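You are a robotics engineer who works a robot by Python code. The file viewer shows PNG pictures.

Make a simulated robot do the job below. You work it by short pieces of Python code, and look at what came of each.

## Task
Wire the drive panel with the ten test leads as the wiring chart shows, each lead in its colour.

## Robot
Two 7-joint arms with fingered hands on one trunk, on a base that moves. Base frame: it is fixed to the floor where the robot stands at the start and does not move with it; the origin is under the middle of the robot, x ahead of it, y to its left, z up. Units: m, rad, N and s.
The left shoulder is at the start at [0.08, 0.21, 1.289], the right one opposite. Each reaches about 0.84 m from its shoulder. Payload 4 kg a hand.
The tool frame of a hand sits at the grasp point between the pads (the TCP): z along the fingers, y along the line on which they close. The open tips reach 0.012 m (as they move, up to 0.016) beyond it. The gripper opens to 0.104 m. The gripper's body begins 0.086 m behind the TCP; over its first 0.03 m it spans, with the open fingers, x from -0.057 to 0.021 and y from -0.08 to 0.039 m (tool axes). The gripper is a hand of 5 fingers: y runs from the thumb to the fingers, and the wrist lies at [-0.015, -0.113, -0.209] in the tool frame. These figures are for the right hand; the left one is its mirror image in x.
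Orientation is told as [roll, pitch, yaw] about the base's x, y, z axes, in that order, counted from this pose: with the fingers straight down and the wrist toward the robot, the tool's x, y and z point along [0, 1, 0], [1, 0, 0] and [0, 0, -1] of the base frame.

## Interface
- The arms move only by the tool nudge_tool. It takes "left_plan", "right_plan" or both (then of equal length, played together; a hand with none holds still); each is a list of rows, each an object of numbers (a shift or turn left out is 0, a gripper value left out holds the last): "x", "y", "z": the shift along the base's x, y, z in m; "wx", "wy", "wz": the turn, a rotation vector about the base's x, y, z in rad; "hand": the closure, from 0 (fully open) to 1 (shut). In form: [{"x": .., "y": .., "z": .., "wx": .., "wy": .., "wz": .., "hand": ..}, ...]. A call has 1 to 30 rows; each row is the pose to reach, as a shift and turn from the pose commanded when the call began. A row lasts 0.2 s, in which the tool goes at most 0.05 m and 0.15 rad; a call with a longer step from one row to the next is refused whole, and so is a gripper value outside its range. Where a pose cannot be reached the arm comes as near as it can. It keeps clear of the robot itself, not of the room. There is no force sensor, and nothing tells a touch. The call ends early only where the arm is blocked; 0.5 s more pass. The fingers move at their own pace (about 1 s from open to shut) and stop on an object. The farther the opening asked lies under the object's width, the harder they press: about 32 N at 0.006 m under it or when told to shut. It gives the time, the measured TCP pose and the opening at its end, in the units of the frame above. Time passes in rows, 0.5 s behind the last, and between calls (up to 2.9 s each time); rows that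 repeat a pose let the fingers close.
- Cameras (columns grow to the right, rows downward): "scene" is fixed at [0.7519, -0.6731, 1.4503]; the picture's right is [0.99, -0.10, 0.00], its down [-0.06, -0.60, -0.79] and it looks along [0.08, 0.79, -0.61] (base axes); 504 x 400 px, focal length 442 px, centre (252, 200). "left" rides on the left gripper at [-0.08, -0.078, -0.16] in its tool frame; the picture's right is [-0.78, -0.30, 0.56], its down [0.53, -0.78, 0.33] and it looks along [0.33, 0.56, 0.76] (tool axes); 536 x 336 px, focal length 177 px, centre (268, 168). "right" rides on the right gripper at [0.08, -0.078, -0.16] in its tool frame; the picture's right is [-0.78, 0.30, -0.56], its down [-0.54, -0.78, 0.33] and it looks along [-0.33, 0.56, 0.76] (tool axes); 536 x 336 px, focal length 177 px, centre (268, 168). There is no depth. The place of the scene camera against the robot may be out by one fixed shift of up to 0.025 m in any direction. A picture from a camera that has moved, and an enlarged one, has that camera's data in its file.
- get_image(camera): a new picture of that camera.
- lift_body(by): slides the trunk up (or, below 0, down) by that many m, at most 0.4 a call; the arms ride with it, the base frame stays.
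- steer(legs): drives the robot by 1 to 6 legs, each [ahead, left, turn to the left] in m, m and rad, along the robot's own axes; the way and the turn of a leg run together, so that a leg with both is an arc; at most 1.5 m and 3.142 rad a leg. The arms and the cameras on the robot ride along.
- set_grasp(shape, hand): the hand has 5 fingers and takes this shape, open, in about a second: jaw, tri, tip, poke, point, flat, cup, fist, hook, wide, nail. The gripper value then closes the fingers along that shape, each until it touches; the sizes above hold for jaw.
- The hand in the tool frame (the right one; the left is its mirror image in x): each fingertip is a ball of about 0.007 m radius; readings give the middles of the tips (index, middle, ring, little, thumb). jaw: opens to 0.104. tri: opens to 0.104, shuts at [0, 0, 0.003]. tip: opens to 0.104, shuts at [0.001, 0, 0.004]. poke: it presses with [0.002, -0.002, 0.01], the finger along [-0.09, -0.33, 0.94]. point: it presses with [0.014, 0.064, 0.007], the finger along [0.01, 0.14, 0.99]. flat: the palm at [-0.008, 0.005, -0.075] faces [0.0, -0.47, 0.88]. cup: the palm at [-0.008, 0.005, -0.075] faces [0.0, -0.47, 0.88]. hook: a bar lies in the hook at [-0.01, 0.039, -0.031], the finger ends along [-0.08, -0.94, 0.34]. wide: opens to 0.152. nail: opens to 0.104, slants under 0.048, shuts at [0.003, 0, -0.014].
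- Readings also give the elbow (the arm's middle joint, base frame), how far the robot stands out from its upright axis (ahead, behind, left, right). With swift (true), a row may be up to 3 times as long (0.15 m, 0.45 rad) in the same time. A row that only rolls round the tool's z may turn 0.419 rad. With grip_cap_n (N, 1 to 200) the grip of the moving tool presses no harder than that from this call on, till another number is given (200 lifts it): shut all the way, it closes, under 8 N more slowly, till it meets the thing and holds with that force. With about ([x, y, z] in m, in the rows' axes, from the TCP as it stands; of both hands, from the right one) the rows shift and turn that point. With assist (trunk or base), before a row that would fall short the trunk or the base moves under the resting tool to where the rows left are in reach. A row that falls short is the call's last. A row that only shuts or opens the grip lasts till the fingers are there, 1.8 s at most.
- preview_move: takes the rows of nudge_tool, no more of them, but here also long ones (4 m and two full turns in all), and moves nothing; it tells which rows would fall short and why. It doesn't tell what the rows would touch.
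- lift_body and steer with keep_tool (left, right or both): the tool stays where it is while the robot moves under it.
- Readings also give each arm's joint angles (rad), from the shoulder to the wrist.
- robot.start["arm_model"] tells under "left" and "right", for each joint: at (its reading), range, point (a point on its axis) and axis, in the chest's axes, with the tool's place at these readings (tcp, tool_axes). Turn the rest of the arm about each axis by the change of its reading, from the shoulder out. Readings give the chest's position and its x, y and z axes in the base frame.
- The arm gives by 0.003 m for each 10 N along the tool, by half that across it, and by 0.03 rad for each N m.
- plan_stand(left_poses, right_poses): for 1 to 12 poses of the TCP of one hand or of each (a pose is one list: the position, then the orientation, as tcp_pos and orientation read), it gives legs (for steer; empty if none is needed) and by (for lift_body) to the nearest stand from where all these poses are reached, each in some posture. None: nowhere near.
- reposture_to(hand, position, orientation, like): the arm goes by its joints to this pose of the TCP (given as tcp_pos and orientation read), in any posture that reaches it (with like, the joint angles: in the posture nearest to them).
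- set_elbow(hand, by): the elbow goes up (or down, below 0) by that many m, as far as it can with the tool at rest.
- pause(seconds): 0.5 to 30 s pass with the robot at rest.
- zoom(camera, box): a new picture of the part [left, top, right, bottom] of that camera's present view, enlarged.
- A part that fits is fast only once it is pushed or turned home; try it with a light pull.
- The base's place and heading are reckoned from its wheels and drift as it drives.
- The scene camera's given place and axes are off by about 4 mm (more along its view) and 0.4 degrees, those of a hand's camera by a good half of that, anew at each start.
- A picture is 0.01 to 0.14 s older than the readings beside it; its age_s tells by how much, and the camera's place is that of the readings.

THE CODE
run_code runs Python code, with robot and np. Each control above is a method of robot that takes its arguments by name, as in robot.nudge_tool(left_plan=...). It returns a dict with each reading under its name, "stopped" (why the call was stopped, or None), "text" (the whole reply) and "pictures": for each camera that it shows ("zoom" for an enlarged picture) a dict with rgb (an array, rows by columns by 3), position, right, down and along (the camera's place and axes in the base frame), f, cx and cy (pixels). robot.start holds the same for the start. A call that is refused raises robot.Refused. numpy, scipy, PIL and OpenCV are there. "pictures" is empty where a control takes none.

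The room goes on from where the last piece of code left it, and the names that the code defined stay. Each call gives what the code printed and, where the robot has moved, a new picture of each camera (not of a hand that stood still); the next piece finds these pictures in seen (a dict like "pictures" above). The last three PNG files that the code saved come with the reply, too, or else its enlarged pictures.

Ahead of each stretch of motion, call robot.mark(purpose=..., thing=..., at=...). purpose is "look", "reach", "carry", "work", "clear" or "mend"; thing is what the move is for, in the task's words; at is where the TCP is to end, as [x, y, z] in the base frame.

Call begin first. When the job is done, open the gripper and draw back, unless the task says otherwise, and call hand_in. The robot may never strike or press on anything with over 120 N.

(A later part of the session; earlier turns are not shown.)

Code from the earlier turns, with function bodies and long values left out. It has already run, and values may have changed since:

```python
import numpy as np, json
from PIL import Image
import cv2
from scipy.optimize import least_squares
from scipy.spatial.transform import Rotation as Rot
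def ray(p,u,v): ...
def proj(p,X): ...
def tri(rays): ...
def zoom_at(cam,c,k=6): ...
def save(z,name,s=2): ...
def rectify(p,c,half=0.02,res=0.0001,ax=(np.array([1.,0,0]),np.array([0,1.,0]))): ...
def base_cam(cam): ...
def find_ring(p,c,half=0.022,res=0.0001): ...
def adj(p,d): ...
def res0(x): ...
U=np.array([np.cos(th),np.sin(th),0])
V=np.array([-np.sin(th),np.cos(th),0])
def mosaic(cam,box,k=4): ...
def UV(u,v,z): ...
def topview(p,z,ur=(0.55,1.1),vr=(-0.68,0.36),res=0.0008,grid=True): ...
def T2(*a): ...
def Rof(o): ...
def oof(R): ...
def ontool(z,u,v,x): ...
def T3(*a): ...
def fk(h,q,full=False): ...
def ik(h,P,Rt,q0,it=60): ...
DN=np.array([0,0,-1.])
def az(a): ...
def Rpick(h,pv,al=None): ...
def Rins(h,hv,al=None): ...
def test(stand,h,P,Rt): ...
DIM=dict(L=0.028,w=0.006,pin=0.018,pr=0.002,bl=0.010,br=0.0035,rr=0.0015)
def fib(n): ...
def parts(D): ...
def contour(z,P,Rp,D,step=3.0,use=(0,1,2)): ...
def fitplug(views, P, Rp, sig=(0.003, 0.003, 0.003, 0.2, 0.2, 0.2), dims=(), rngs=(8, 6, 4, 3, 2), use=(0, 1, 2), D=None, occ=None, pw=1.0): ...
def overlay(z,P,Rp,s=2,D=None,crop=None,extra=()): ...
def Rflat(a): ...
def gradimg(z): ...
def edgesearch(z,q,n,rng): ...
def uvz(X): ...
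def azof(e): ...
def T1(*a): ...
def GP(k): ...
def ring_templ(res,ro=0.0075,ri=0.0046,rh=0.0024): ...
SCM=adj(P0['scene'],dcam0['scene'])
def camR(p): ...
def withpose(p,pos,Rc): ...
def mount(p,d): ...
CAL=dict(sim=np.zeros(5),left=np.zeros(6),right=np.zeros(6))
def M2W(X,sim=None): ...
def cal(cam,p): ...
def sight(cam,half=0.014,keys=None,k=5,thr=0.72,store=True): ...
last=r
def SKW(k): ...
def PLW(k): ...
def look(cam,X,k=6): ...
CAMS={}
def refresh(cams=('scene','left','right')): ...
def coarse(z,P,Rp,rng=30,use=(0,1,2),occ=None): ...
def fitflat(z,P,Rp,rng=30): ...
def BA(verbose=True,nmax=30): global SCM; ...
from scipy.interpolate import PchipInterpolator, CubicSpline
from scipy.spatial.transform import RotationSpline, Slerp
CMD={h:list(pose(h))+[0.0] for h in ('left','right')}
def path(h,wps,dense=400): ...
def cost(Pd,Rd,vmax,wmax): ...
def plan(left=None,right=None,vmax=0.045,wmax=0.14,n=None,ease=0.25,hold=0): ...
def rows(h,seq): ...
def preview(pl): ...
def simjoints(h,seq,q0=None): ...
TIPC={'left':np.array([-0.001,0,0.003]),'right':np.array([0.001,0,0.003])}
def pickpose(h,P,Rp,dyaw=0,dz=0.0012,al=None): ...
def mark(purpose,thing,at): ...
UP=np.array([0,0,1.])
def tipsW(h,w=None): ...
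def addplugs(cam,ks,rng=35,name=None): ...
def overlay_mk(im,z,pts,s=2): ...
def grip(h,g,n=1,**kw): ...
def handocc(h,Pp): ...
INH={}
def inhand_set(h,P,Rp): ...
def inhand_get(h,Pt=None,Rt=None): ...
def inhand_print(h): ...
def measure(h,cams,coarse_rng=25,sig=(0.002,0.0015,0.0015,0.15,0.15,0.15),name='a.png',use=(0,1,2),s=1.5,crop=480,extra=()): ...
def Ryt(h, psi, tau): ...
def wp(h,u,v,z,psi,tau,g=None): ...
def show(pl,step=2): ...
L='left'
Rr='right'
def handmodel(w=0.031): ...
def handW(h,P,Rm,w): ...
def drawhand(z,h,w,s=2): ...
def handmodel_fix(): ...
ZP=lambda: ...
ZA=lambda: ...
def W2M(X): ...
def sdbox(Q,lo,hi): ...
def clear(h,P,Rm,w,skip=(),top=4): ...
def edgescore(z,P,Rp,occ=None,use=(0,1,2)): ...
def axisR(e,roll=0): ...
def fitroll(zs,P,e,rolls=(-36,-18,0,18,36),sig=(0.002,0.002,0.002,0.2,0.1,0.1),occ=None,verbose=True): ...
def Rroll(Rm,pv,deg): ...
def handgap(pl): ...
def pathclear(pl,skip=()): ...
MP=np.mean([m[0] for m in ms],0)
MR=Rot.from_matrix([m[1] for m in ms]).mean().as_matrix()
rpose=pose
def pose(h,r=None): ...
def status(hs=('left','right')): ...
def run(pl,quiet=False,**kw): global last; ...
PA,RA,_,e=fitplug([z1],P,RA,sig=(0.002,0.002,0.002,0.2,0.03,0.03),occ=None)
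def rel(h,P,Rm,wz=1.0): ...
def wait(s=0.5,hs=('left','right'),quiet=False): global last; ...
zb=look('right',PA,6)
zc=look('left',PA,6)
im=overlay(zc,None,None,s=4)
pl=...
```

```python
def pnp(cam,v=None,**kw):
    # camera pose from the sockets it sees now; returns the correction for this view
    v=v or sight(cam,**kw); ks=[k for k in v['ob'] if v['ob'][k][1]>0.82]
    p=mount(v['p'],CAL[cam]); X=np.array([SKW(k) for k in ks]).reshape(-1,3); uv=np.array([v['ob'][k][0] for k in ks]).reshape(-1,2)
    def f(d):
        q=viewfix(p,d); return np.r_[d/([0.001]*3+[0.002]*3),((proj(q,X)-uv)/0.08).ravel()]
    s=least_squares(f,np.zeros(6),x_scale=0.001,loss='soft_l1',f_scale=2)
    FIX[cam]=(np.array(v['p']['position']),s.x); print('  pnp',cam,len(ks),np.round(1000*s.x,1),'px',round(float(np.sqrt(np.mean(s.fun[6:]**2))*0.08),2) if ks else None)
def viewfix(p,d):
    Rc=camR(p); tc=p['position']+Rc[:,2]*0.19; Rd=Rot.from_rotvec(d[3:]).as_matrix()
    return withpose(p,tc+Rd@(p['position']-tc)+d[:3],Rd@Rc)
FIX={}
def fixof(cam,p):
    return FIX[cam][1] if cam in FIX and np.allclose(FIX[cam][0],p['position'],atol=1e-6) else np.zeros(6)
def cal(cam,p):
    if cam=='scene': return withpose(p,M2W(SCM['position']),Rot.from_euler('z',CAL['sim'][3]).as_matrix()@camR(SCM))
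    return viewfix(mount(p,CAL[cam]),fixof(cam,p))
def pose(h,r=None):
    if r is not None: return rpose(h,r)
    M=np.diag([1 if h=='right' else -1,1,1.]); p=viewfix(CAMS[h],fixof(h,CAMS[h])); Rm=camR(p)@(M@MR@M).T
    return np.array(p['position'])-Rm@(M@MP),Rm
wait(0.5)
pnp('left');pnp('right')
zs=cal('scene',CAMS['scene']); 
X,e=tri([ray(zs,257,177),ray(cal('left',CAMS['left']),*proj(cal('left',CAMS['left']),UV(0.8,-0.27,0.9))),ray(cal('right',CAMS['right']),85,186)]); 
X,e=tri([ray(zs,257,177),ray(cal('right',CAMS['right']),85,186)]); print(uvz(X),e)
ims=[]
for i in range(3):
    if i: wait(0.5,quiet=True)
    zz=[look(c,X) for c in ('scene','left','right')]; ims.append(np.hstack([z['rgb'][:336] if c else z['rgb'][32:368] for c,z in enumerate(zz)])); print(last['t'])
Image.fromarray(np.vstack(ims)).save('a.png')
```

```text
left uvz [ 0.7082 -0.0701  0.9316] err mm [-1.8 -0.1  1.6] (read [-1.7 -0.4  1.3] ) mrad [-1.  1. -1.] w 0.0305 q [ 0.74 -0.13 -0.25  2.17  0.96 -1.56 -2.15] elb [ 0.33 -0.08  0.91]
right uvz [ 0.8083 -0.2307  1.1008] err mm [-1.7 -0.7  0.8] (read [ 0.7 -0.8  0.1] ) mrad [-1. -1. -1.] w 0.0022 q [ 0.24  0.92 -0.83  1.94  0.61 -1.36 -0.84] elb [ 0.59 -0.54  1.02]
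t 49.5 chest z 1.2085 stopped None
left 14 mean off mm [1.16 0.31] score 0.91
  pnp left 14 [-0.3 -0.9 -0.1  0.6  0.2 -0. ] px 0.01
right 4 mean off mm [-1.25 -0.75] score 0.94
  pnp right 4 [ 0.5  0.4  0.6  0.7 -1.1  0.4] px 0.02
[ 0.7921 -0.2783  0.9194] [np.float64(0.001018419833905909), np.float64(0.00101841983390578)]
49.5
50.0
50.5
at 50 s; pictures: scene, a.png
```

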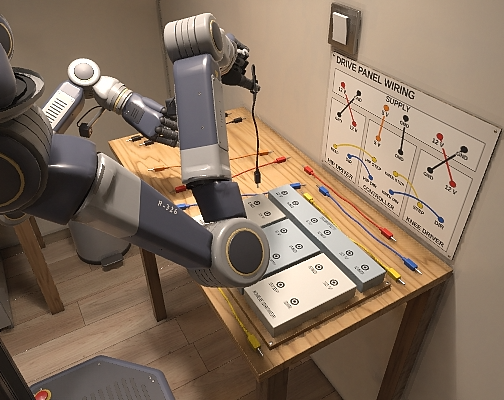

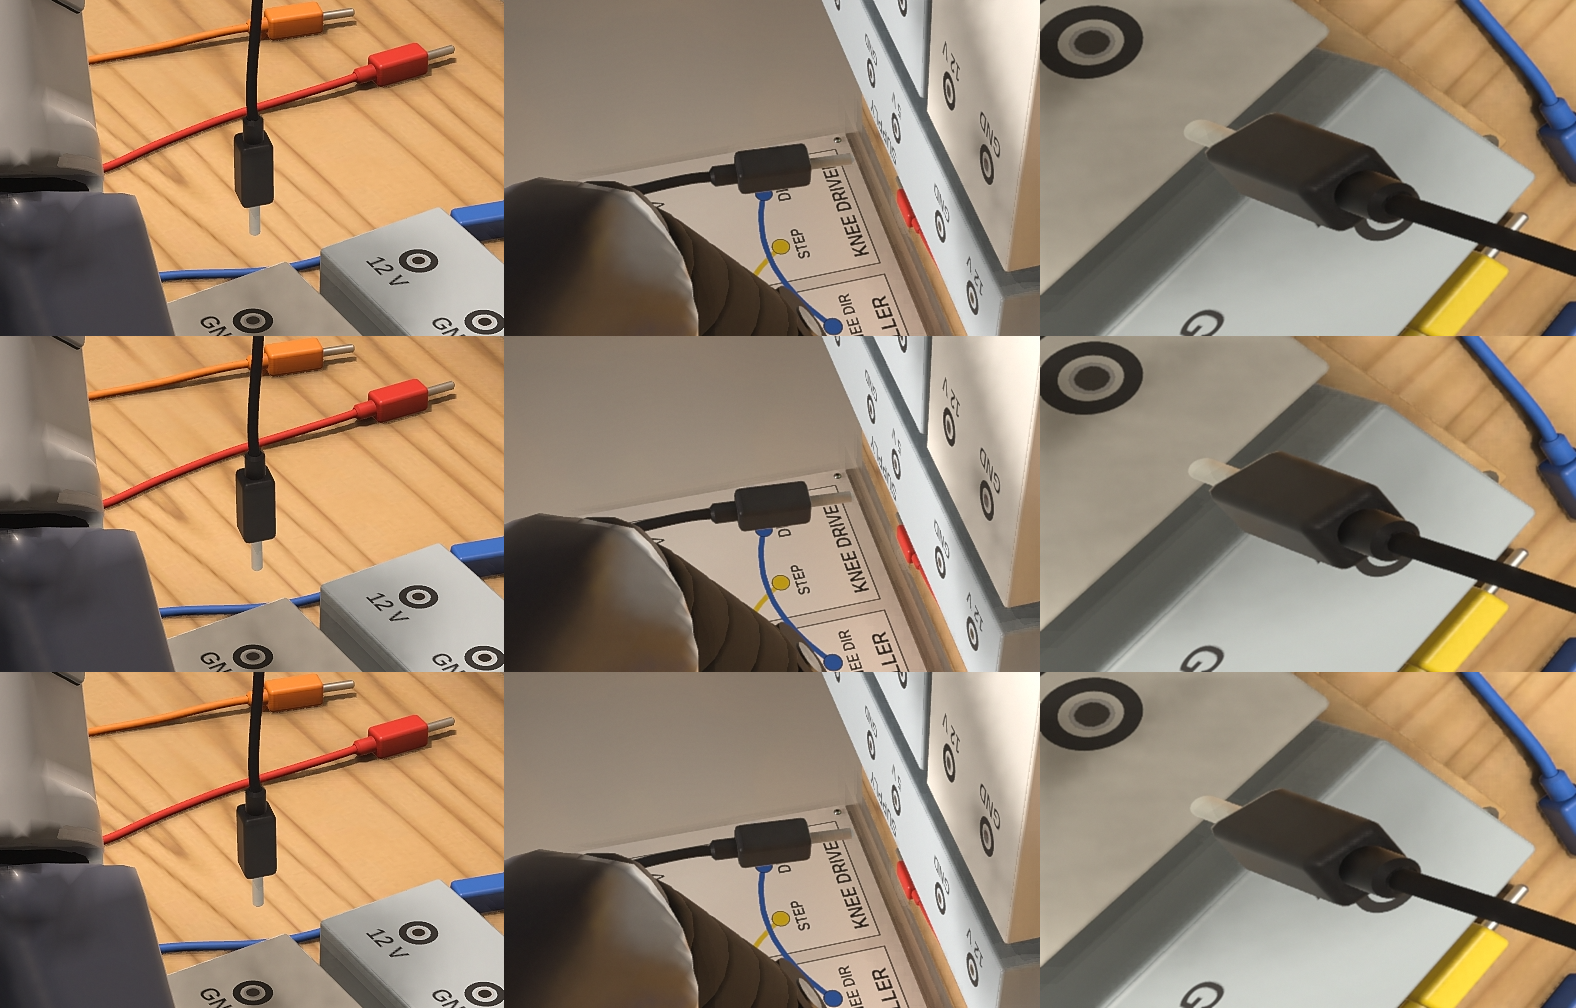

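```python
zz=[look(c,X) for c in ('scene','left','right')]
tip,e1=tri([ray(zz[0],259,906-672),ray(zz[1],851-504,833-672),ray(zz[2],1194-1040,803-672)]); bt,e2=tri([ray(zz[0],256,792-672),ray(zz[1],710-504,850-672),ray(zz[2],1400-1040,880-672)])
print(uvz(tip),uvz(bt),np.round(e1,4),np.round(e2,4),np.linalg.norm(tip-bt)); e=(tip-bt)/np.linalg.norm(tip-bt)
PB,RB=fitroll(zz,tip-e*0.0163,e); print('B',uvz(PB),uvz(RB[:,0]),'face az',azof(RB[:,1])%90)
Image.fromarray(np.hstack([overlay(z,PB,RB,crop=440,s=s) for z,s in zip(zz,(2,2,1.5))])).save('b.png')
INH['right']=(INH['right'][0],INH['right'][1]@Rot.from_euler('x',0.3).as_matrix())
zs=measure('right',['right','scene'],sig=(0.002,0.001,0.002,0.4,0.1,0.1))
```

```text
[ 0.7944 -0.276   0.8946] [ 0.7925 -0.2781  0.9448] [0.0068 0.0037 0.0039] [0.0063 0.0036 0.003 ] 0.050265692937214036
  rolls [(20, np.float64(0.5)), (22, np.float64(0.48)), (-27, np.float64(0.44)), (-9, np.float64(0.42)), (-15, np.float64(0.41))]
B [ 0.7941 -0.2781  0.9099] [ 0.053   0.0283 -0.9982] face az 70.02349429317329
right in hand: alpha 31.6 skew -5.0 roll 40.2 tip [25.5 -3.  21.7] pinch in plug [-13.7   2.5   1.6]
  rms 0.41 pin dir [-0.0929 -0.0888 -0.9917] tip [ 0.811  -0.2336  1.0681]
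at 50 s; pictures: b.png, a.png
```

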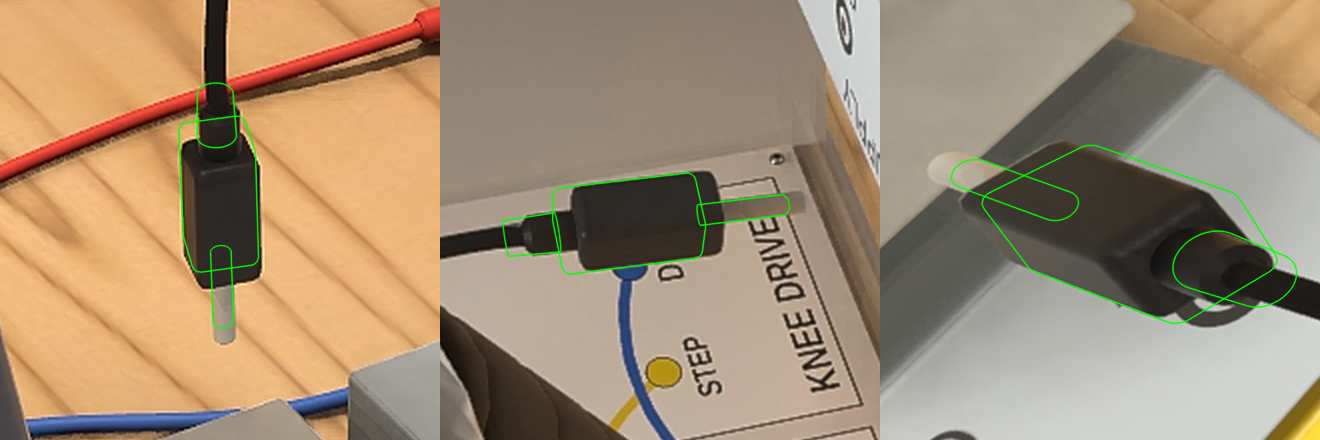

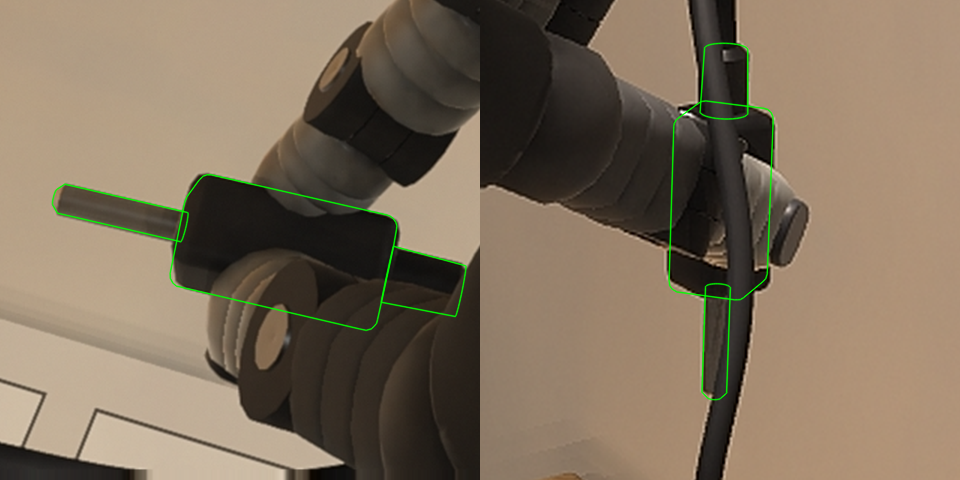

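```python
tip,e1=tri([ray(zz[0],259,906-672+32),ray(zz[1],851-504,833-672),ray(zz[2],1194-1040,803-672)]); bt,e2=tri([ray(zz[0],256,792-672+32),ray(zz[1],710-504,850-672),ray(zz[2],1400-1040,880-672)])
print(uvz(tip),uvz(bt),np.round(e1,4),np.round(e2,4),np.linalg.norm(tip-bt)); e=(tip-bt)/np.linalg.norm(tip-bt)
PB,RB=fitroll(zz,tip-e*0.0163,e); print('B',uvz(PB),uvz(RB[:,0]),'face az',azof(RB[:,1])%90)
def wire(im,z,P,Rp,s,off=(0,0)):
    w=DIM['w']-0.0004; cam=Rp.T@(z['position']-P)
    for a in (-1,1):
        for b in (-1,1):
            if a*cam[1]>w and b*cam[2]>w:
                u=proj(z,P+np.array([[-0.001,a*w,b*w],[-DIM['L']+0.001,a*w,b*w]])@Rp.T)*s-0.5-off
                cv2.line(im,tuple(np.round(u[0]).astype(int).tolist()),tuple(np.round(u[1]).astype(int).tolist()),(255,255,0),1,cv2.LINE_AA)
def bright(z,g=0.6):
    q=dict(z); q['rgb']=(255*(z['rgb']/255.)**g).astype(np.uint8); return q
def overlay(z,P,Rp,s=2,D=None,crop=None,extra=()):
    im=np.array(Image.fromarray(z['rgb']).resize((int(z['rgb'].shape[1]*s),int(z['rgb'].shape[0]*s)),Image.LANCZOS))
    im=(255*(im/255.)**0.72).astype(np.uint8)
    if P is not None:
        _,hulls=contour(z,P,Rp,D or DIM)
        for uv,_ in hulls: cv2.polylines(im,[np.round((uv*s-0.5)*16).astype(np.int32)],True,(0,255,0),1,cv2.LINE_AA,4)
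        wire(im,z,P,Rp,s)
    for X in extra:
        u=proj(z,X)*s-0.5; cv2.drawMarker(im,(int(round(u[0])),int(round(u[1]))),(255,0,255),cv2.MARKER_CROSS,14,1)
    if crop:
        c=proj(z,P-Rp[:,0]*0.005 if P is not None else extra[0])*s; x0,y0=int(c[0])-crop//2,int(c[1])-crop//2
        im=cv2.warpAffine(im,np.float32([[1,0,-x0],[0,1,-y0]]),(crop,crop),flags=cv2.INTER_NEAREST)
    return im
Image.fromarray(np.hstack([overlay(z,PB,RB,crop=440,s=s) for z,s in zip(zz,(2,2,1.5))])).save('b.png')
```

```text
[ 0.7947 -0.2781  0.8901] [ 0.7927 -0.2799  0.9408] [0.0005 0.0007 0.0009] [0.0006 0.0005 0.0003] 0.05076947948681011
  rolls [(13, np.float64(0.72)), (14, np.float64(0.72)), (14, np.float64(0.71)), (-26, np.float64(0.52)), (-27, np.float64(0.51))]
B [ 0.7944 -0.2784  0.9065] [ 0.0465  0.0359 -0.9983] face az 76.78721903808609
at 50 s; pictures: b.png
```

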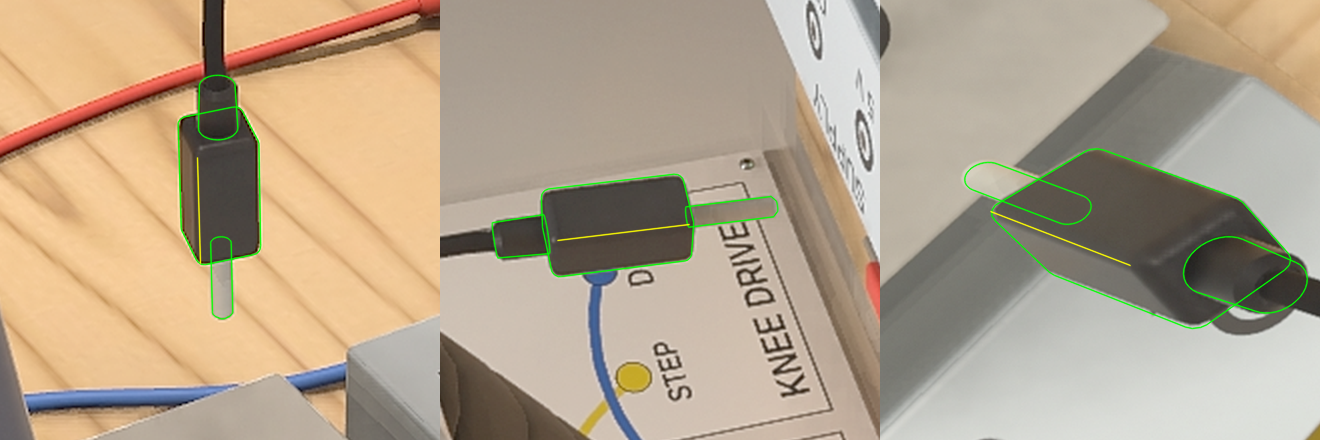

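```python
def takepose(h,P,Rp,pref,al=np.radians(40),gd=0.0155):
    p=Rp[:,0]; c=[s*Rp[:,j] for j in (1,2) for s in (1,-1)]; hv=max(c,key=lambda v:v@az(pref))
    s=1 if h=='right' else -1
    z=np.sin(al)*p+np.cos(al)*hv; x=s*(np.cos(al)*p-np.sin(al)*hv); Rm=np.stack([x,np.cross(z,x),z],1)
    return P-p*gd-Rm@TIPC[h],Rm,hv
Pt,Rt,hv=takepose(L,PB,RB,0); print(uvz(Pt),azof(hv))
Pc,_=rel(L,Pt,Rt,0.6)
pl=plan(left=[(Pc-hv*0.045+V*0.015,Rt,0.68),(Pc-hv*0.02,Rt,0.68),(Pc,Rt,0.70)],vmax=0.035)
show(pl,0); print(handgap(pl)); pathclear(pl); preview(pl)
mark('reach','black test lead',Pt)
run(pl)
pnp(L)
zz=[look(c,PB) for c in ('left','scene','right')]
INH[L]=(pose(L)[1].T@(PB-pose(L)[0]),pose(L)[1].T@RB)
zs=measure(L,['left','scene'],sig=(0.002,0.002,0.002,0.1,0.05,0.05),coarse_rng=12)
print(last['left_fingertips'])
```

```text
[ 0.7919 -0.2786  0.9246] -13.309768083594061
left min margin 0.38 max err 0.0 max dq 0.11
0.062
left tightest ((68.7, 'blocks', 'index tip'), 5)
9 rows; every row is in reach
left fingertips at the last pose, as now bent (base frame): [[0.846, 0.049, 0.921], [0.806, 0.066, 0.96], [0.809, 0.07, 0.979], [0.811, 0.07, 0.991], [0.836, 0.096, 0.924]]
left uvz [ 0.793  -0.2788  0.9287] err mm [-1.3 -1.   5. ] (read [-0.1 -0.7  2.1] ) mrad [ 2. -0.  3.] w 0.0297 q [ 0.31  0.3  -0.73  1.83  0.67 -1.11 -1.63] elb [ 0.44 -0.01  0.92]
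t 52.7 chest z 1.2092 stopped None
left 20 mean off mm [ 2.93 -0.55] score 0.95
  pnp left 20 [-0.5 -1.3 -1.1  1.3  0.8  1.1] px 0.02
left in hand: alpha 41.2 skew 0.9 roll -2.2 tip [-27.7  -0.5  25.5] pinch in plug [-19.   -0.6   1.8]
  rms 0.5 pin dir [ 0.0643  0.0194 -0.9977] tip [ 0.7956 -0.2783  0.8901]
[[-0.0004, 0.0233, 0.0041], [0.0087, -0.0024, -0.0466], [0.0248, -0.0084, -0.0561], [0.0355, -0.0083, -0.062], [0.0005, -0.0241, 0.0032]]
at 53 s; pictures: scene, left, a.png
```

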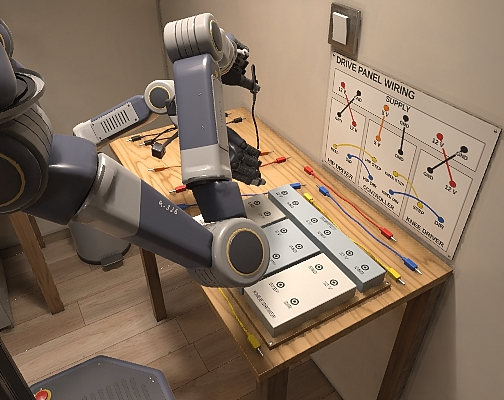

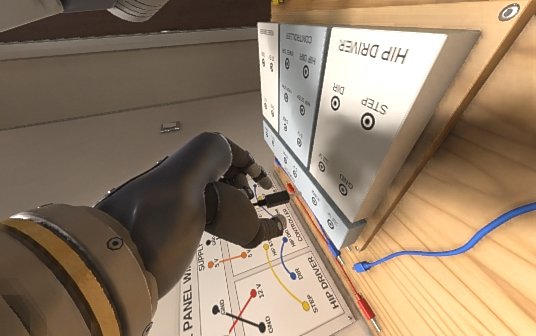

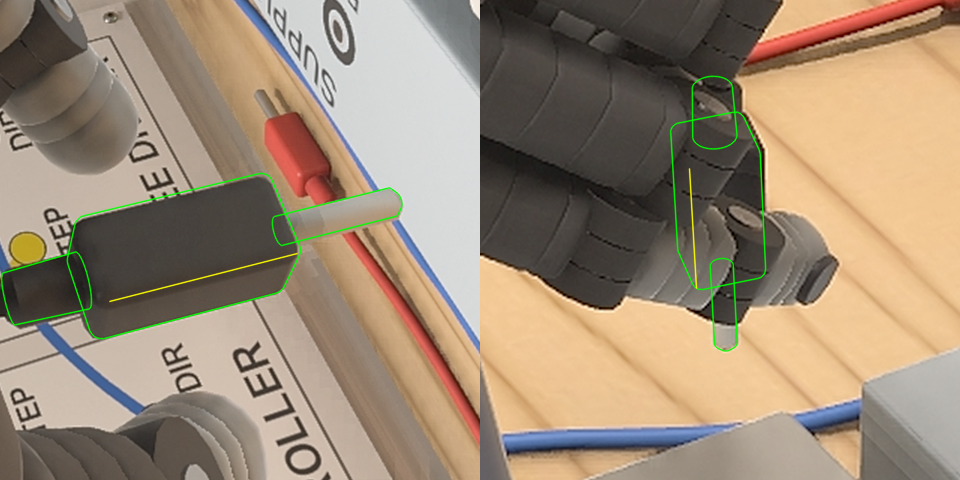

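```python
def centre(h,gd=0.0155):
    P,Rp=inhand_get(h); Pt,Rt=pose(h); tc=Pt+Rt@(np.array([0.001*(1 if h=='right' else -1),0,0.0035])); return (P-Rp[:,0]*gd)-tc
d=centre(L); print(np.round(1000*uvz(d),1)); Pc=CMD[L][0]+d; Rt=CMD[L][1]
INH[L]=(INH[L][0]-pose(L)[1].T@d,INH[L][1])
run({L:[(Pc,Rt,0.70),(Pc,Rt,0.74),(Pc,Rt,0.80),(Pc,Rt,1.0)]},grip_cap_n=4)
print(last['left_fingertips'])
wait(0.8,[L]); print(last['left_fingertips']); pnp(L)
zs=measure(L,['left','scene'],sig=(0.002,0.001,0.002,0.2,0.1,0.1),coarse_rng=15)
```

```text
[-0.6  1.3 -2.8]
left uvz [ 0.7925 -0.2768  0.9248] err mm [-1.3 -0.3  3.9] (read [-0.1  0.   2.4] ) mrad [ 2. -1.  3.] w 0.0057 q [ 0.32  0.29 -0.73  1.82  0.67 -1.11 -1.65] elb [ 0.43 -0.01  0.92]
t 55.0 chest z 1.2092 stopped None
[[-0.0018, 0.0092, 0.005], [0.0087, -0.003, -0.052], [0.025, -0.0069, -0.0605], [0.0358, -0.0082, -0.0651], [-0.0003, -0.0129, 0.003]]
left uvz [ 0.7925 -0.2768  0.9248] err mm [-1.3 -0.3  3.9] (read [0.  0.  2.4] ) mrad [ 2. -1.  3.] w 0.0045 q [ 0.32  0.29 -0.73  1.82  0.67 -1.11 -1.65] elb [ 0.43 -0.01  0.92]
t 55.8 chest z 1.2092 stopped None
[[-0.0018, 0.0092, 0.005], [0.009, -0.0033, -0.0543], [0.0258, -0.0055, -0.0623], [0.0355, -0.0064, -0.0682], [-0.0003, -0.0129, 0.003]]
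left 20 mean off mm [ 2.71 -0.41] score 0.95
  pnp left 20 [-0.1 -1.5 -1.3  0.1  1.1  1.5] px 0.03
left in hand: alpha 39.6 skew -0.3 roll 0.8 tip [-24.3  -0.4  22.6] pinch in plug [-13.5   1.6   0.5]
  rms 0.48 pin dir [ 0.0425  0.0448 -0.9981] tip [ 0.7951 -0.2768  0.8905]
at 56 s; pictures: scene, left, a.png
```

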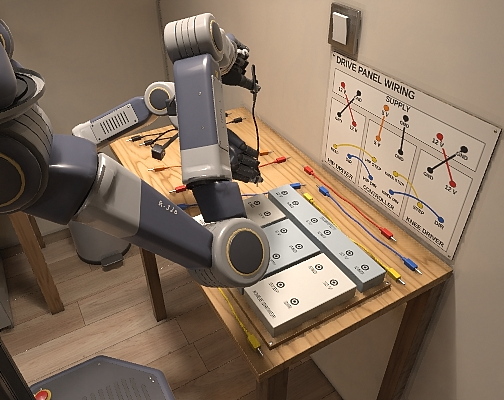

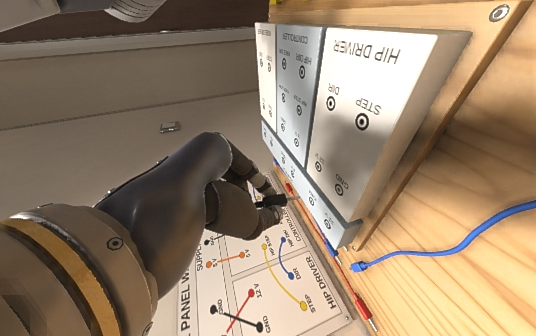

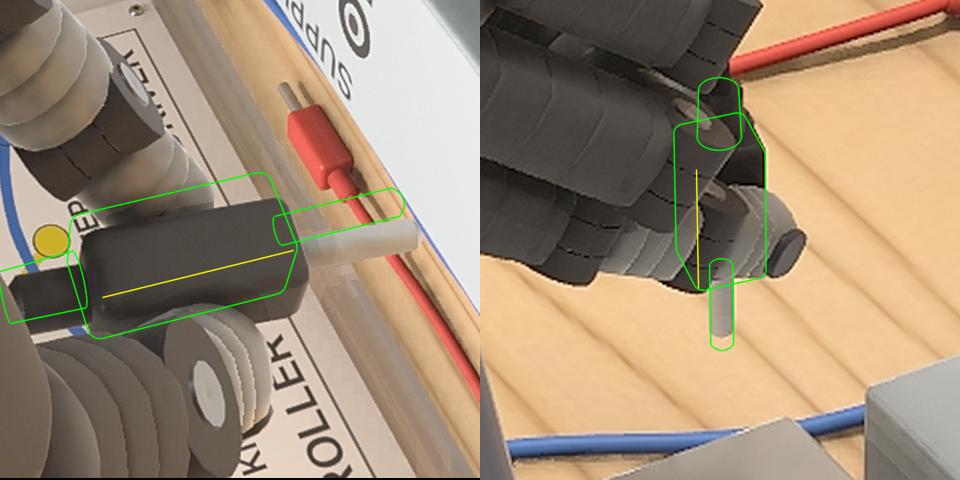

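```python
zs=measure(L,['left','scene'],sig=(0.002,0.002,0.002,0.2,0.1,0.1),coarse_rng=35)
```

```text
left in hand: alpha 40.3 skew -3.7 roll -5.7 tip [-24.6  -4.4  24.4] pinch in plug [-14.9  -0.5  -0.3]
  rms 0.47 pin dir [ 0.0672  0.1002 -0.9927] tip [ 0.7971 -0.2731  0.8894]
at 56 s; pictures: a.png
```

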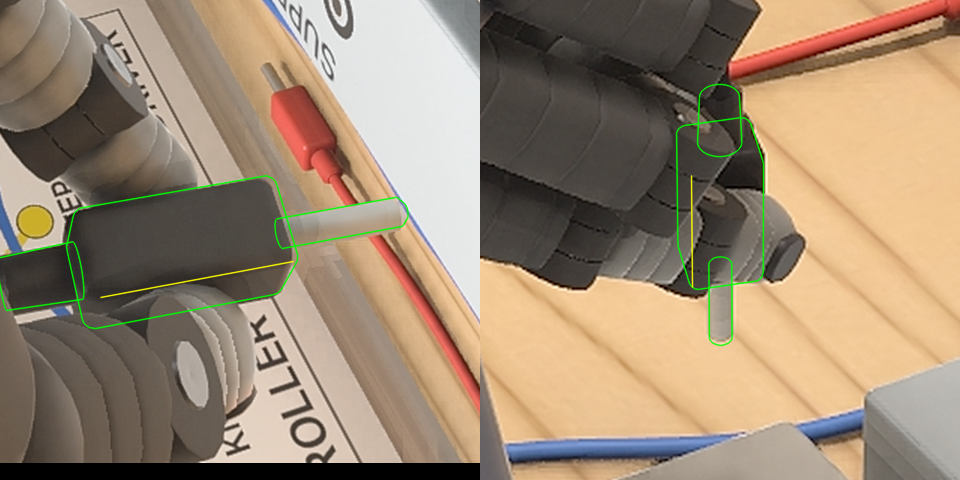

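```python
def inspose(h,k,hd,gap):
    # tool pose with the pin upright and its tip `gap` above the socket
    Rn=Rins(h,az(hd)); e=Rn@INH[h][1][:,0]; ax=np.cross(e,DN); Rm=Rot.from_rotvec(ax/max(np.linalg.norm(ax),1e-9)*np.arcsin(min(np.linalg.norm(ax),1))).as_matrix()@Rn
    tip=INH[h][0]+INH[h][1][:,0]*DIM['pin']; X=SKW(k) if isinstance(k,str) else k
    return X+UP*gap-Rm@tip,Rm
def sync(left,right,n,ease=2.0):
    # both hands pass their way points together
    out={}; m=len(left); tt=np.linspace(0,n,1001); vel=0.5-0.5*np.cos(np.pi*np.minimum(np.minimum(tt,n-tt)/ease,1)); ss=np.r_[0,np.cumsum(vel[1:]+vel[:-1])]; ss/=ss[-1]
    d=[]
    W={h:[tuple(CMD[h])]+[(w[0],w[1],w[2] if len(w)>2 else None) for w in ws] for h,ws in (('left',left),('right',right))}
    for i in range(m): d.append(max(max(np.linalg.norm(W[h][i+1][0]-W[h][i][0])/0.05,Rot.from_matrix(W[h][i+1][1]@W[h][i][1].T).magnitude()/0.15,0.5) for h in W))
    t=np.r_[0,np.cumsum(d)]; s=np.clip(np.interp(np.arange(1,n+1),tt,ss)*t[-1],0,t[-1])
    for h,w in W.items():
        g=[w[0][2]]
        for a in w[1:]: g.append(a[2] if a[2] is not None else g[-1])
        P=PchipInterpolator(t,[[a[0]@U,a[0]@V,a[0][2]] for a in w])(s)@np.array([U,V,UP]); Rs=Slerp(t,Rot.from_matrix([a[1] for a in w]))(s).as_matrix(); G=np.interp(s,t,g)
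        out[h]=[(P[i],Rs[i],float(G[i])) for i in range(n)]
    return out
def check(pl,skip=()):
    show(pl,0); print('hand gap',handgap(pl)); pathclear(pl,skip)
    N=len(next(iter(pl.values()))); st=lambda h,i:(pl[h][i] if h in pl else CMD[h])
    print('tcp dist',np.round([np.linalg.norm(st(L,i)[0]-st(Rr,i)[0]) for i in range(0,N,2)],3))
    for h in pl:
        sq=[CMD[h]]+pl[h]; print(h,'max step',round(max(np.linalg.norm(sq[i+1][0]-sq[i][0]) for i in range(N)),3),round(max(Rot.from_matrix(sq[i+1][1]@sq[i][1].T).magnitude() for i in range(N)),3))
    r=robot.preview_move(**{h+'_plan':rows(h,s[:30]) for h,s in pl.items()}); print([l for l in r['text'].split('\n') if 'fingertips at' not in l])
zs=measure(Rr,['right','scene'],sig=(0.002,0.001,0.002,0.4,0.1,0.1),name='b.png')
Pi,Ri=inspose(Rr,'SGc',0,0.010); RL=CMD[L][1]
pl=sync(left=[(UV(0.84,-0.30,0.925),RL),(UV(0.87,-0.35,0.925),RL),(UV(0.865,-0.385,0.925),RL),(UV(0.85,-0.40,0.92),RL),(UV(0.85,-0.40,0.92),RL)],
 right=[(UV(0.80,-0.30,1.085),Ri),(UV(0.81,-0.42,1.05),Ri),(UV(0.835,-0.51,0.97),Ri),(Pi+UP*0.02,Ri),(Pi,Ri)],n=16)
check(pl)
```

```text
right in hand: alpha 31.5 skew -5.1 roll 40.9 tip [25.2 -2.7 22.4] pinch in plug [-13.7   3.2   1.9]
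  rms 0.4 pin dir [-0.0946 -0.0891 -0.9915] tip [ 0.811  -0.2337  1.0673]
left min margin 0.77 max err 0.0 max dq 0.08
right min margin 0.45 max err 0.0 max dq 0.16
hand gap 0.034
left tightest ((67.0, 'blocks', 'index tip'), 13)
right tightest ((31.3, 'blocks', 'thumb tip'), 15)
tcp dist [0.183 0.167 0.161 0.157 0.147 0.138 0.135 0.143]
left max step 0.021 0.0
right max step 0.033 0.054
['every row is in reach']
at 56 s; pictures: scene, b.png
```

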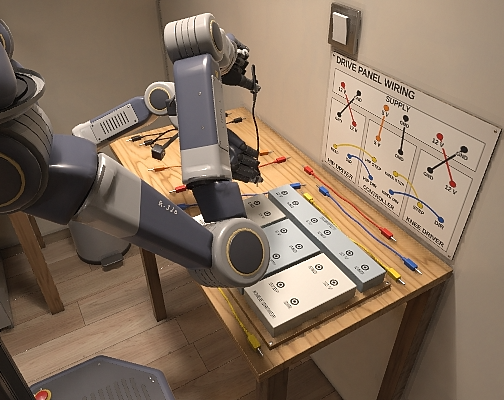

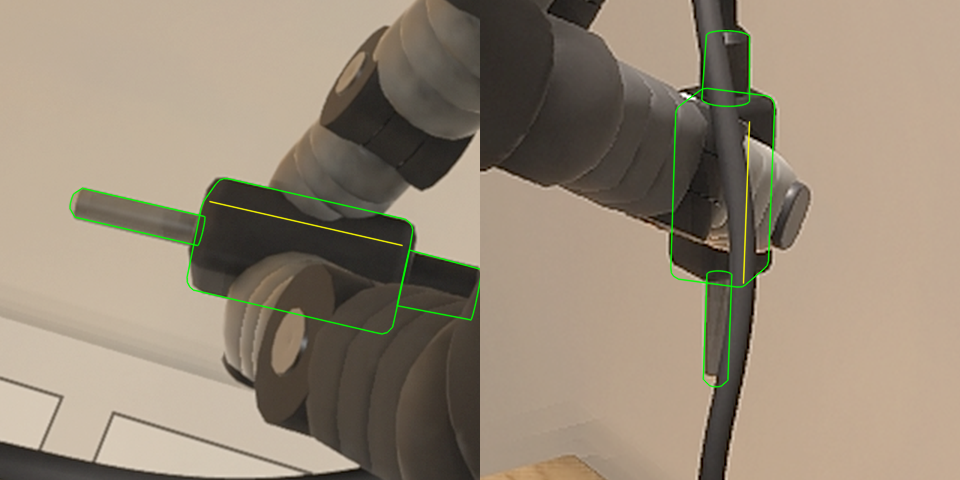

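```python
def setroll(h,roll=0):
    P,Rp=INH[h]; e=Rp[:,0]; y=np.array([0,1.,0]); y=y-e*(y@e); y/=np.linalg.norm(y)
    INH[h]=(P,np.stack([e,y,np.cross(e,y)],1)@Rot.from_euler('x',np.radians(roll)).as_matrix())
setroll(Rr,0); zs=measure(Rr,['right','scene'],sig=(0.002,0.001,0.002,0.1,0.1,0.1),name='b.png')
Pi,Ri=inspose(Rr,'SGc',0,0.010)
pl=sync(left=[(UV(0.84,-0.30,0.925),RL),(UV(0.87,-0.35,0.925),RL),(UV(0.865,-0.385,0.925),RL),(UV(0.85,-0.40,0.92),RL),(UV(0.85,-0.40,0.92),RL)],
 right=[(UV(0.80,-0.30,1.085),Ri),(UV(0.81,-0.42,1.05),Ri),(UV(0.835,-0.51,0.97),Ri),(Pi+UP*0.02,Ri),(Pi,Ri)],n=16)
mark('carry','black test lead',Pi-UP*0.026)
run(pl); print(last['left_fingertips'],last['right_fingertips'])
pnp(L);pnp(Rr)
zs=measure(Rr,['right','left','scene'],sig=(0.002,0.002,0.002,0.1,0.1,0.1),extra=[SKW('SGc')],crop=440)
```

```text
right in hand: alpha 32.8 skew -4.5 roll 10.2 tip [25.  -2.7 22.5] pinch in plug [-13.7   0.1  -3.2]
  rms 0.42 pin dir [-0.0724 -0.0789 -0.9943] tip [ 0.8112 -0.2336  1.0674]
left uvz [ 0.8488 -0.3995  0.9219] err mm [-1.2  0.5  1.9] (read [-0.6  0.4  0.3] ) mrad [3. 0. 4.] w 0.0038 q [-0.08  0.63 -0.72  1.41  0.57 -0.87 -1.34] elb [ 0.54 -0.05  0.96]
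right uvz [ 0.8673 -0.5374  0.8851] err mm [-1.2  0.4 -0.3] (read [-0.2  0.1  0.9] ) mrad [1. 2. 0.] w 0.002 q [ 1.    0.44 -0.66  1.4   1.33 -1.22 -2.34] elb [ 0.42 -0.57  0.93]
t 59.9 chest z 1.2099 stopped None
[[-0.0018, 0.0092, 0.005], [0.009, -0.0033, -0.0543], [0.0258, -0.0055, -0.0623], [0.0355, -0.0064, -0.0682], [0.0012, -0.0134, 0.0035]] [[0.0017, 0.0078, 0.0038], [-0.0072, -0.0034, -0.0536], [-0.0253, -0.0055, -0.0613], [-0.0369, -0.0069, -0.0669], [0.0009, -0.009, 0.0029]]
left 15 mean off mm [0.13 1.31] score 0.93
  pnp left 14 [ 0.3 -1.7 -0.3  0.6 -0.  -0.6] px 0.04
right 5 mean off mm [-1.24  0.32] score 0.89
  pnp right 4 [ 1.  -1.1  0.3 -0.7 -0.3  0.4] px 0.01
right in hand: alpha 31.4 skew -5.3 roll 22.1 tip [25.5 -2.3 22.1] pinch in plug [-14.1   0.2  -3.6]
  rms 0.3 pin dir [-0.0269 -0.0121 -0.9996] tip [ 0.872  -0.537   0.8517]
at 74 s; pictures: scene, right, left, b.png, a.png
```

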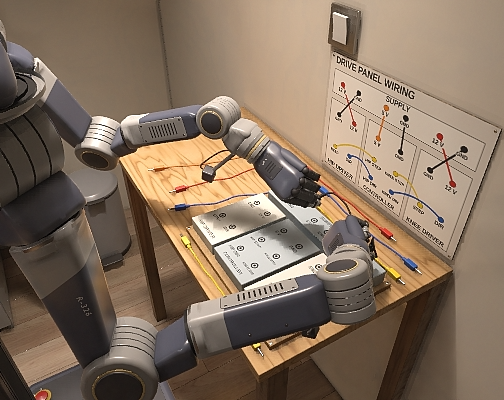

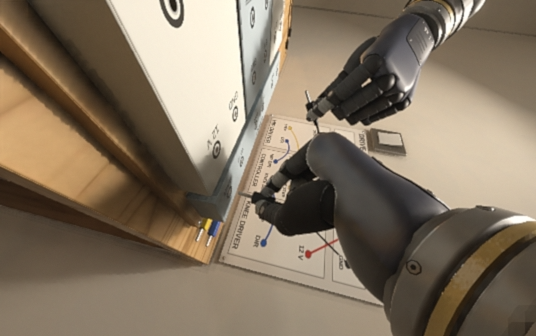

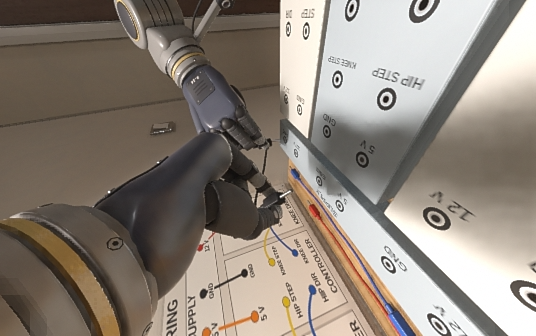

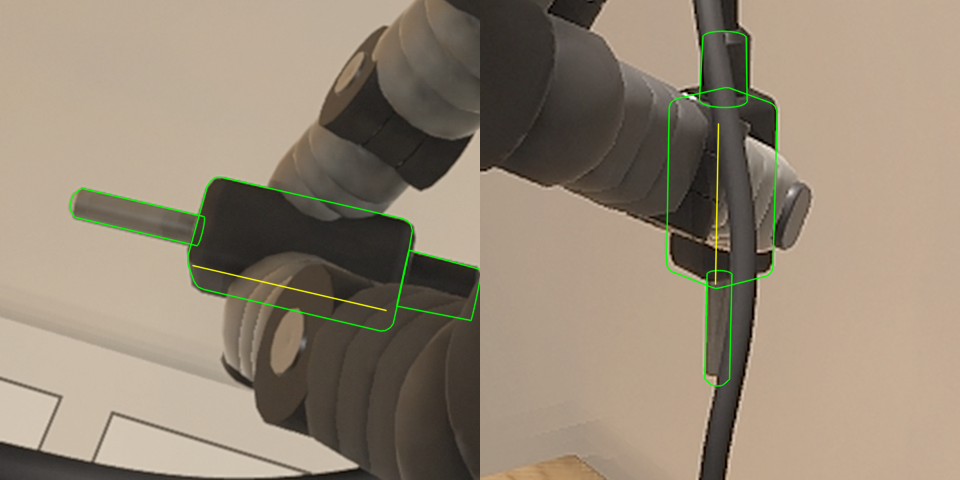

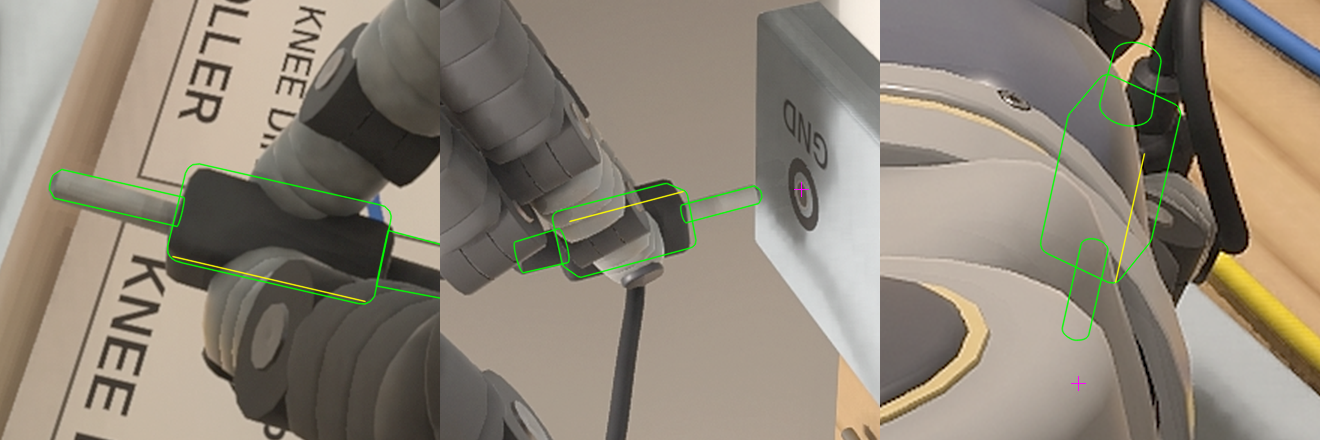

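```python
refresh()
Pm=(pose(L)[0]+pose(Rr)[0])/2
Image.fromarray(overlay(look('scene',Pm,4),None,None)).save('a.png')
Image.fromarray(overlay(look('left',Pm,3),None,None)).save('b.png')
Image.fromarray(overlay(look('right',Pm,1.8),None,None)).save('c.png')
```

```text
at 74 s; pictures: a.png, b.png, c.png
```

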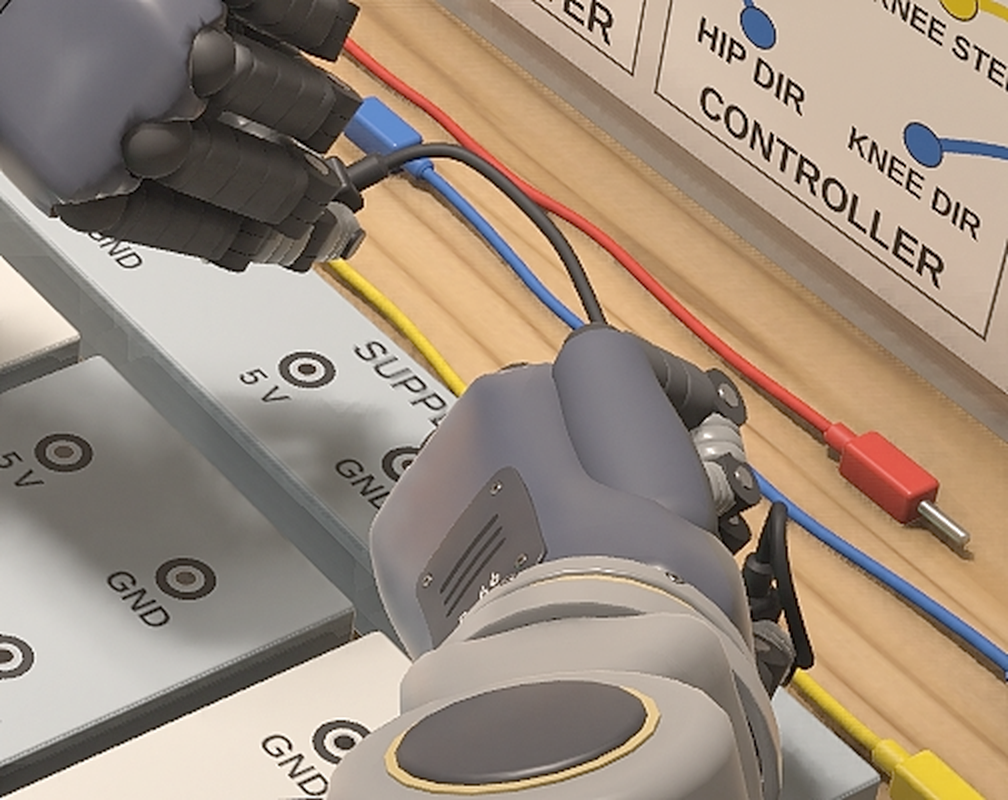

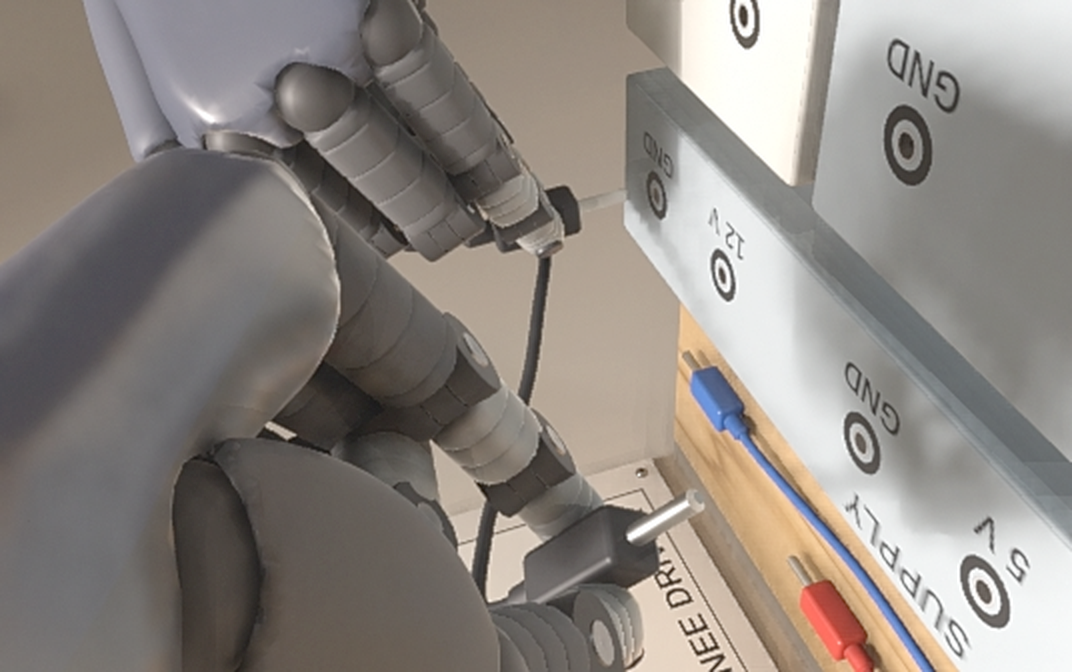

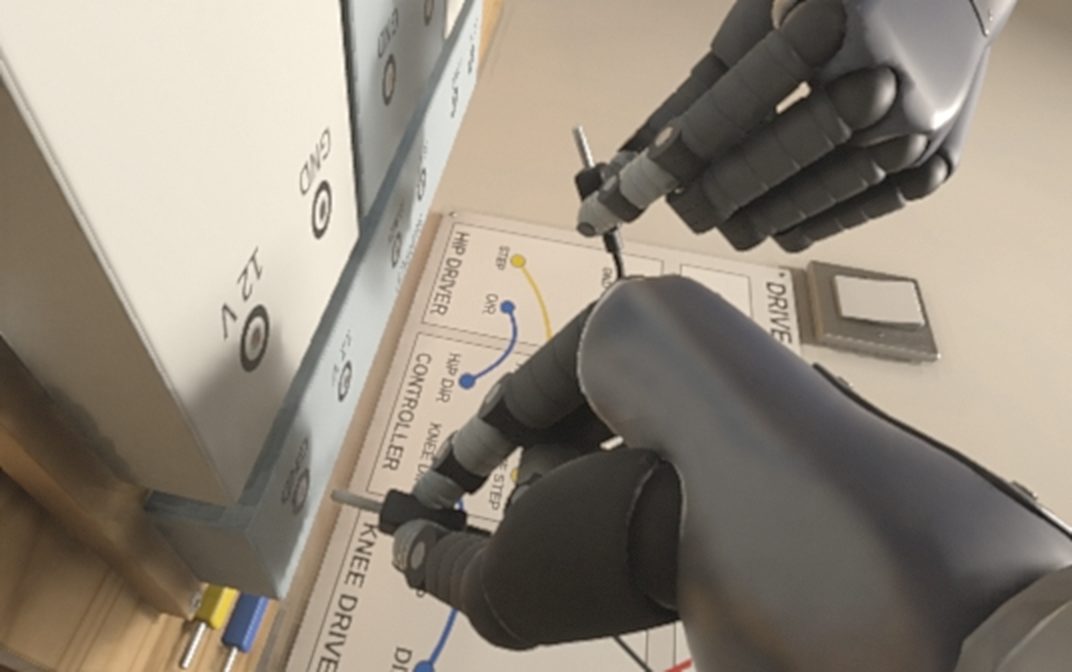

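```python
def ringview(cam,k,Xc,half=0.013,kz=6):
    z=look(cam,Xc,kz); X=SKW(k); Xf,sc,_=find_ring(z,X,half=half)
    if sc>0.6:
        a=(Xf-z['position']); b=(X-z['position']); a/=np.linalg.norm(a); b/=np.linalg.norm(b)
        z=withpose(z,z['position'],Rot.from_rotvec(np.cross(a,b)).as_matrix()@camR(z))
        sh=np.linalg.norm(np.cross(a,b))*np.linalg.norm(X-z['position'])
    else: sh=np.nan
    return z,sc,sh
def drawalign(z,P,Rp,k,s,crop):
    im=overlay(z,P,Rp,s=s); X=SKW(k); t=np.linspace(0,6.283,60); e=Rp[:,0]
    for r_ in (0.0024,0.0076):
        cv2.polylines(im,[np.round((proj(z,X+r_*np.stack([np.cos(t),np.sin(t),0*t],1))*s-0.5)*16).astype(np.int32)],True,(255,0,255),1,cv2.LINE_AA,4)
    tip=P+e*DIM['pin']; foot=tip.copy(); foot[2]=X[2]
    cv2.polylines(im,[np.round((proj(z,np.array([tip,foot]))*s-0.5)*16).astype(np.int32)],False,(255,0,0),1,cv2.LINE_AA,4)
    c=proj(z,(P-e*0.012+X)/2)*s; x0,y0=int(c[0])-crop//2,int(c[1])-crop//2
    return cv2.warpAffine(im,np.float32([[1,0,-x0],[0,1,-y0]]),(crop,crop),flags=cv2.INTER_NEAREST)
def align(h,k,cams,coarse_rng=0,sig=(0.002,0.002,0.002,0.15,0.08,0.08),name='a.png',crop=620,rngs=(7,5,4,3,2)):
    P,Rp=inhand_get(h); Xc=(P-Rp[:,0]*0.012+SKW(k))/2; zs=[]
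    for c in cams:
        z,sc,sh=ringview(c,k,Xc); zs.append(z); print('  ring',c,round(sc,2),'shift mm',round(sh*1000,2))
    occ=handocc(h,P)
    if coarse_rng:
        d,sc=coarse(zs[0],P,Rp,coarse_rng,occ=occ); z=zs[0]; dep=(P-z['position'])@z['along']; P=P+(z['right']*d[0]+z['down']*d[1])*dep/z['f']
    P,Rp,_,e=fitplug(zs,P,Rp,sig=sig,rngs=rngs,occ=occ,pw=2.0)
    inhand_set(h,P,Rp); inhand_print(h); tip=P+Rp[:,0]*DIM['pin']
    print('  rms',round(e,2),'tip-socket mm',np.round(1000*uvz(tip-SKW(k)),2),'tilt deg',np.round(np.degrees(uvz(Rp[:,0])[:2]),1))
    ims=[]
    for z in zs:
        px=np.linalg.norm(proj(z,P+UP*0.01)-proj(z,P))/10; px=max(px,z['f']/np.linalg.norm(P-z['position'])/1000)
        ims.append(drawalign(z,P,Rp,k,float(np.clip(9.5/px,1,3)),crop))
    Image.fromarray(np.hstack(ims)).save(name); return zs
setroll(Rr,-10)
zs=align(Rr,'SGc',['right','left'],coarse_rng=20)
```

```text
ring right 0.6 shift mm nan
  ring left 0.74 shift mm 1.03
right in hand: alpha 28.5 skew -1.2 roll 4.2 tip [26.5 -0.9 20.7] pinch in plug [-14.1  -0.1  -3.2]
  rms 0.49 tip-socket mm [-3.   0.6  9.9] tilt deg [-4.4  3.2]
at 74 s; pictures: a.png
```

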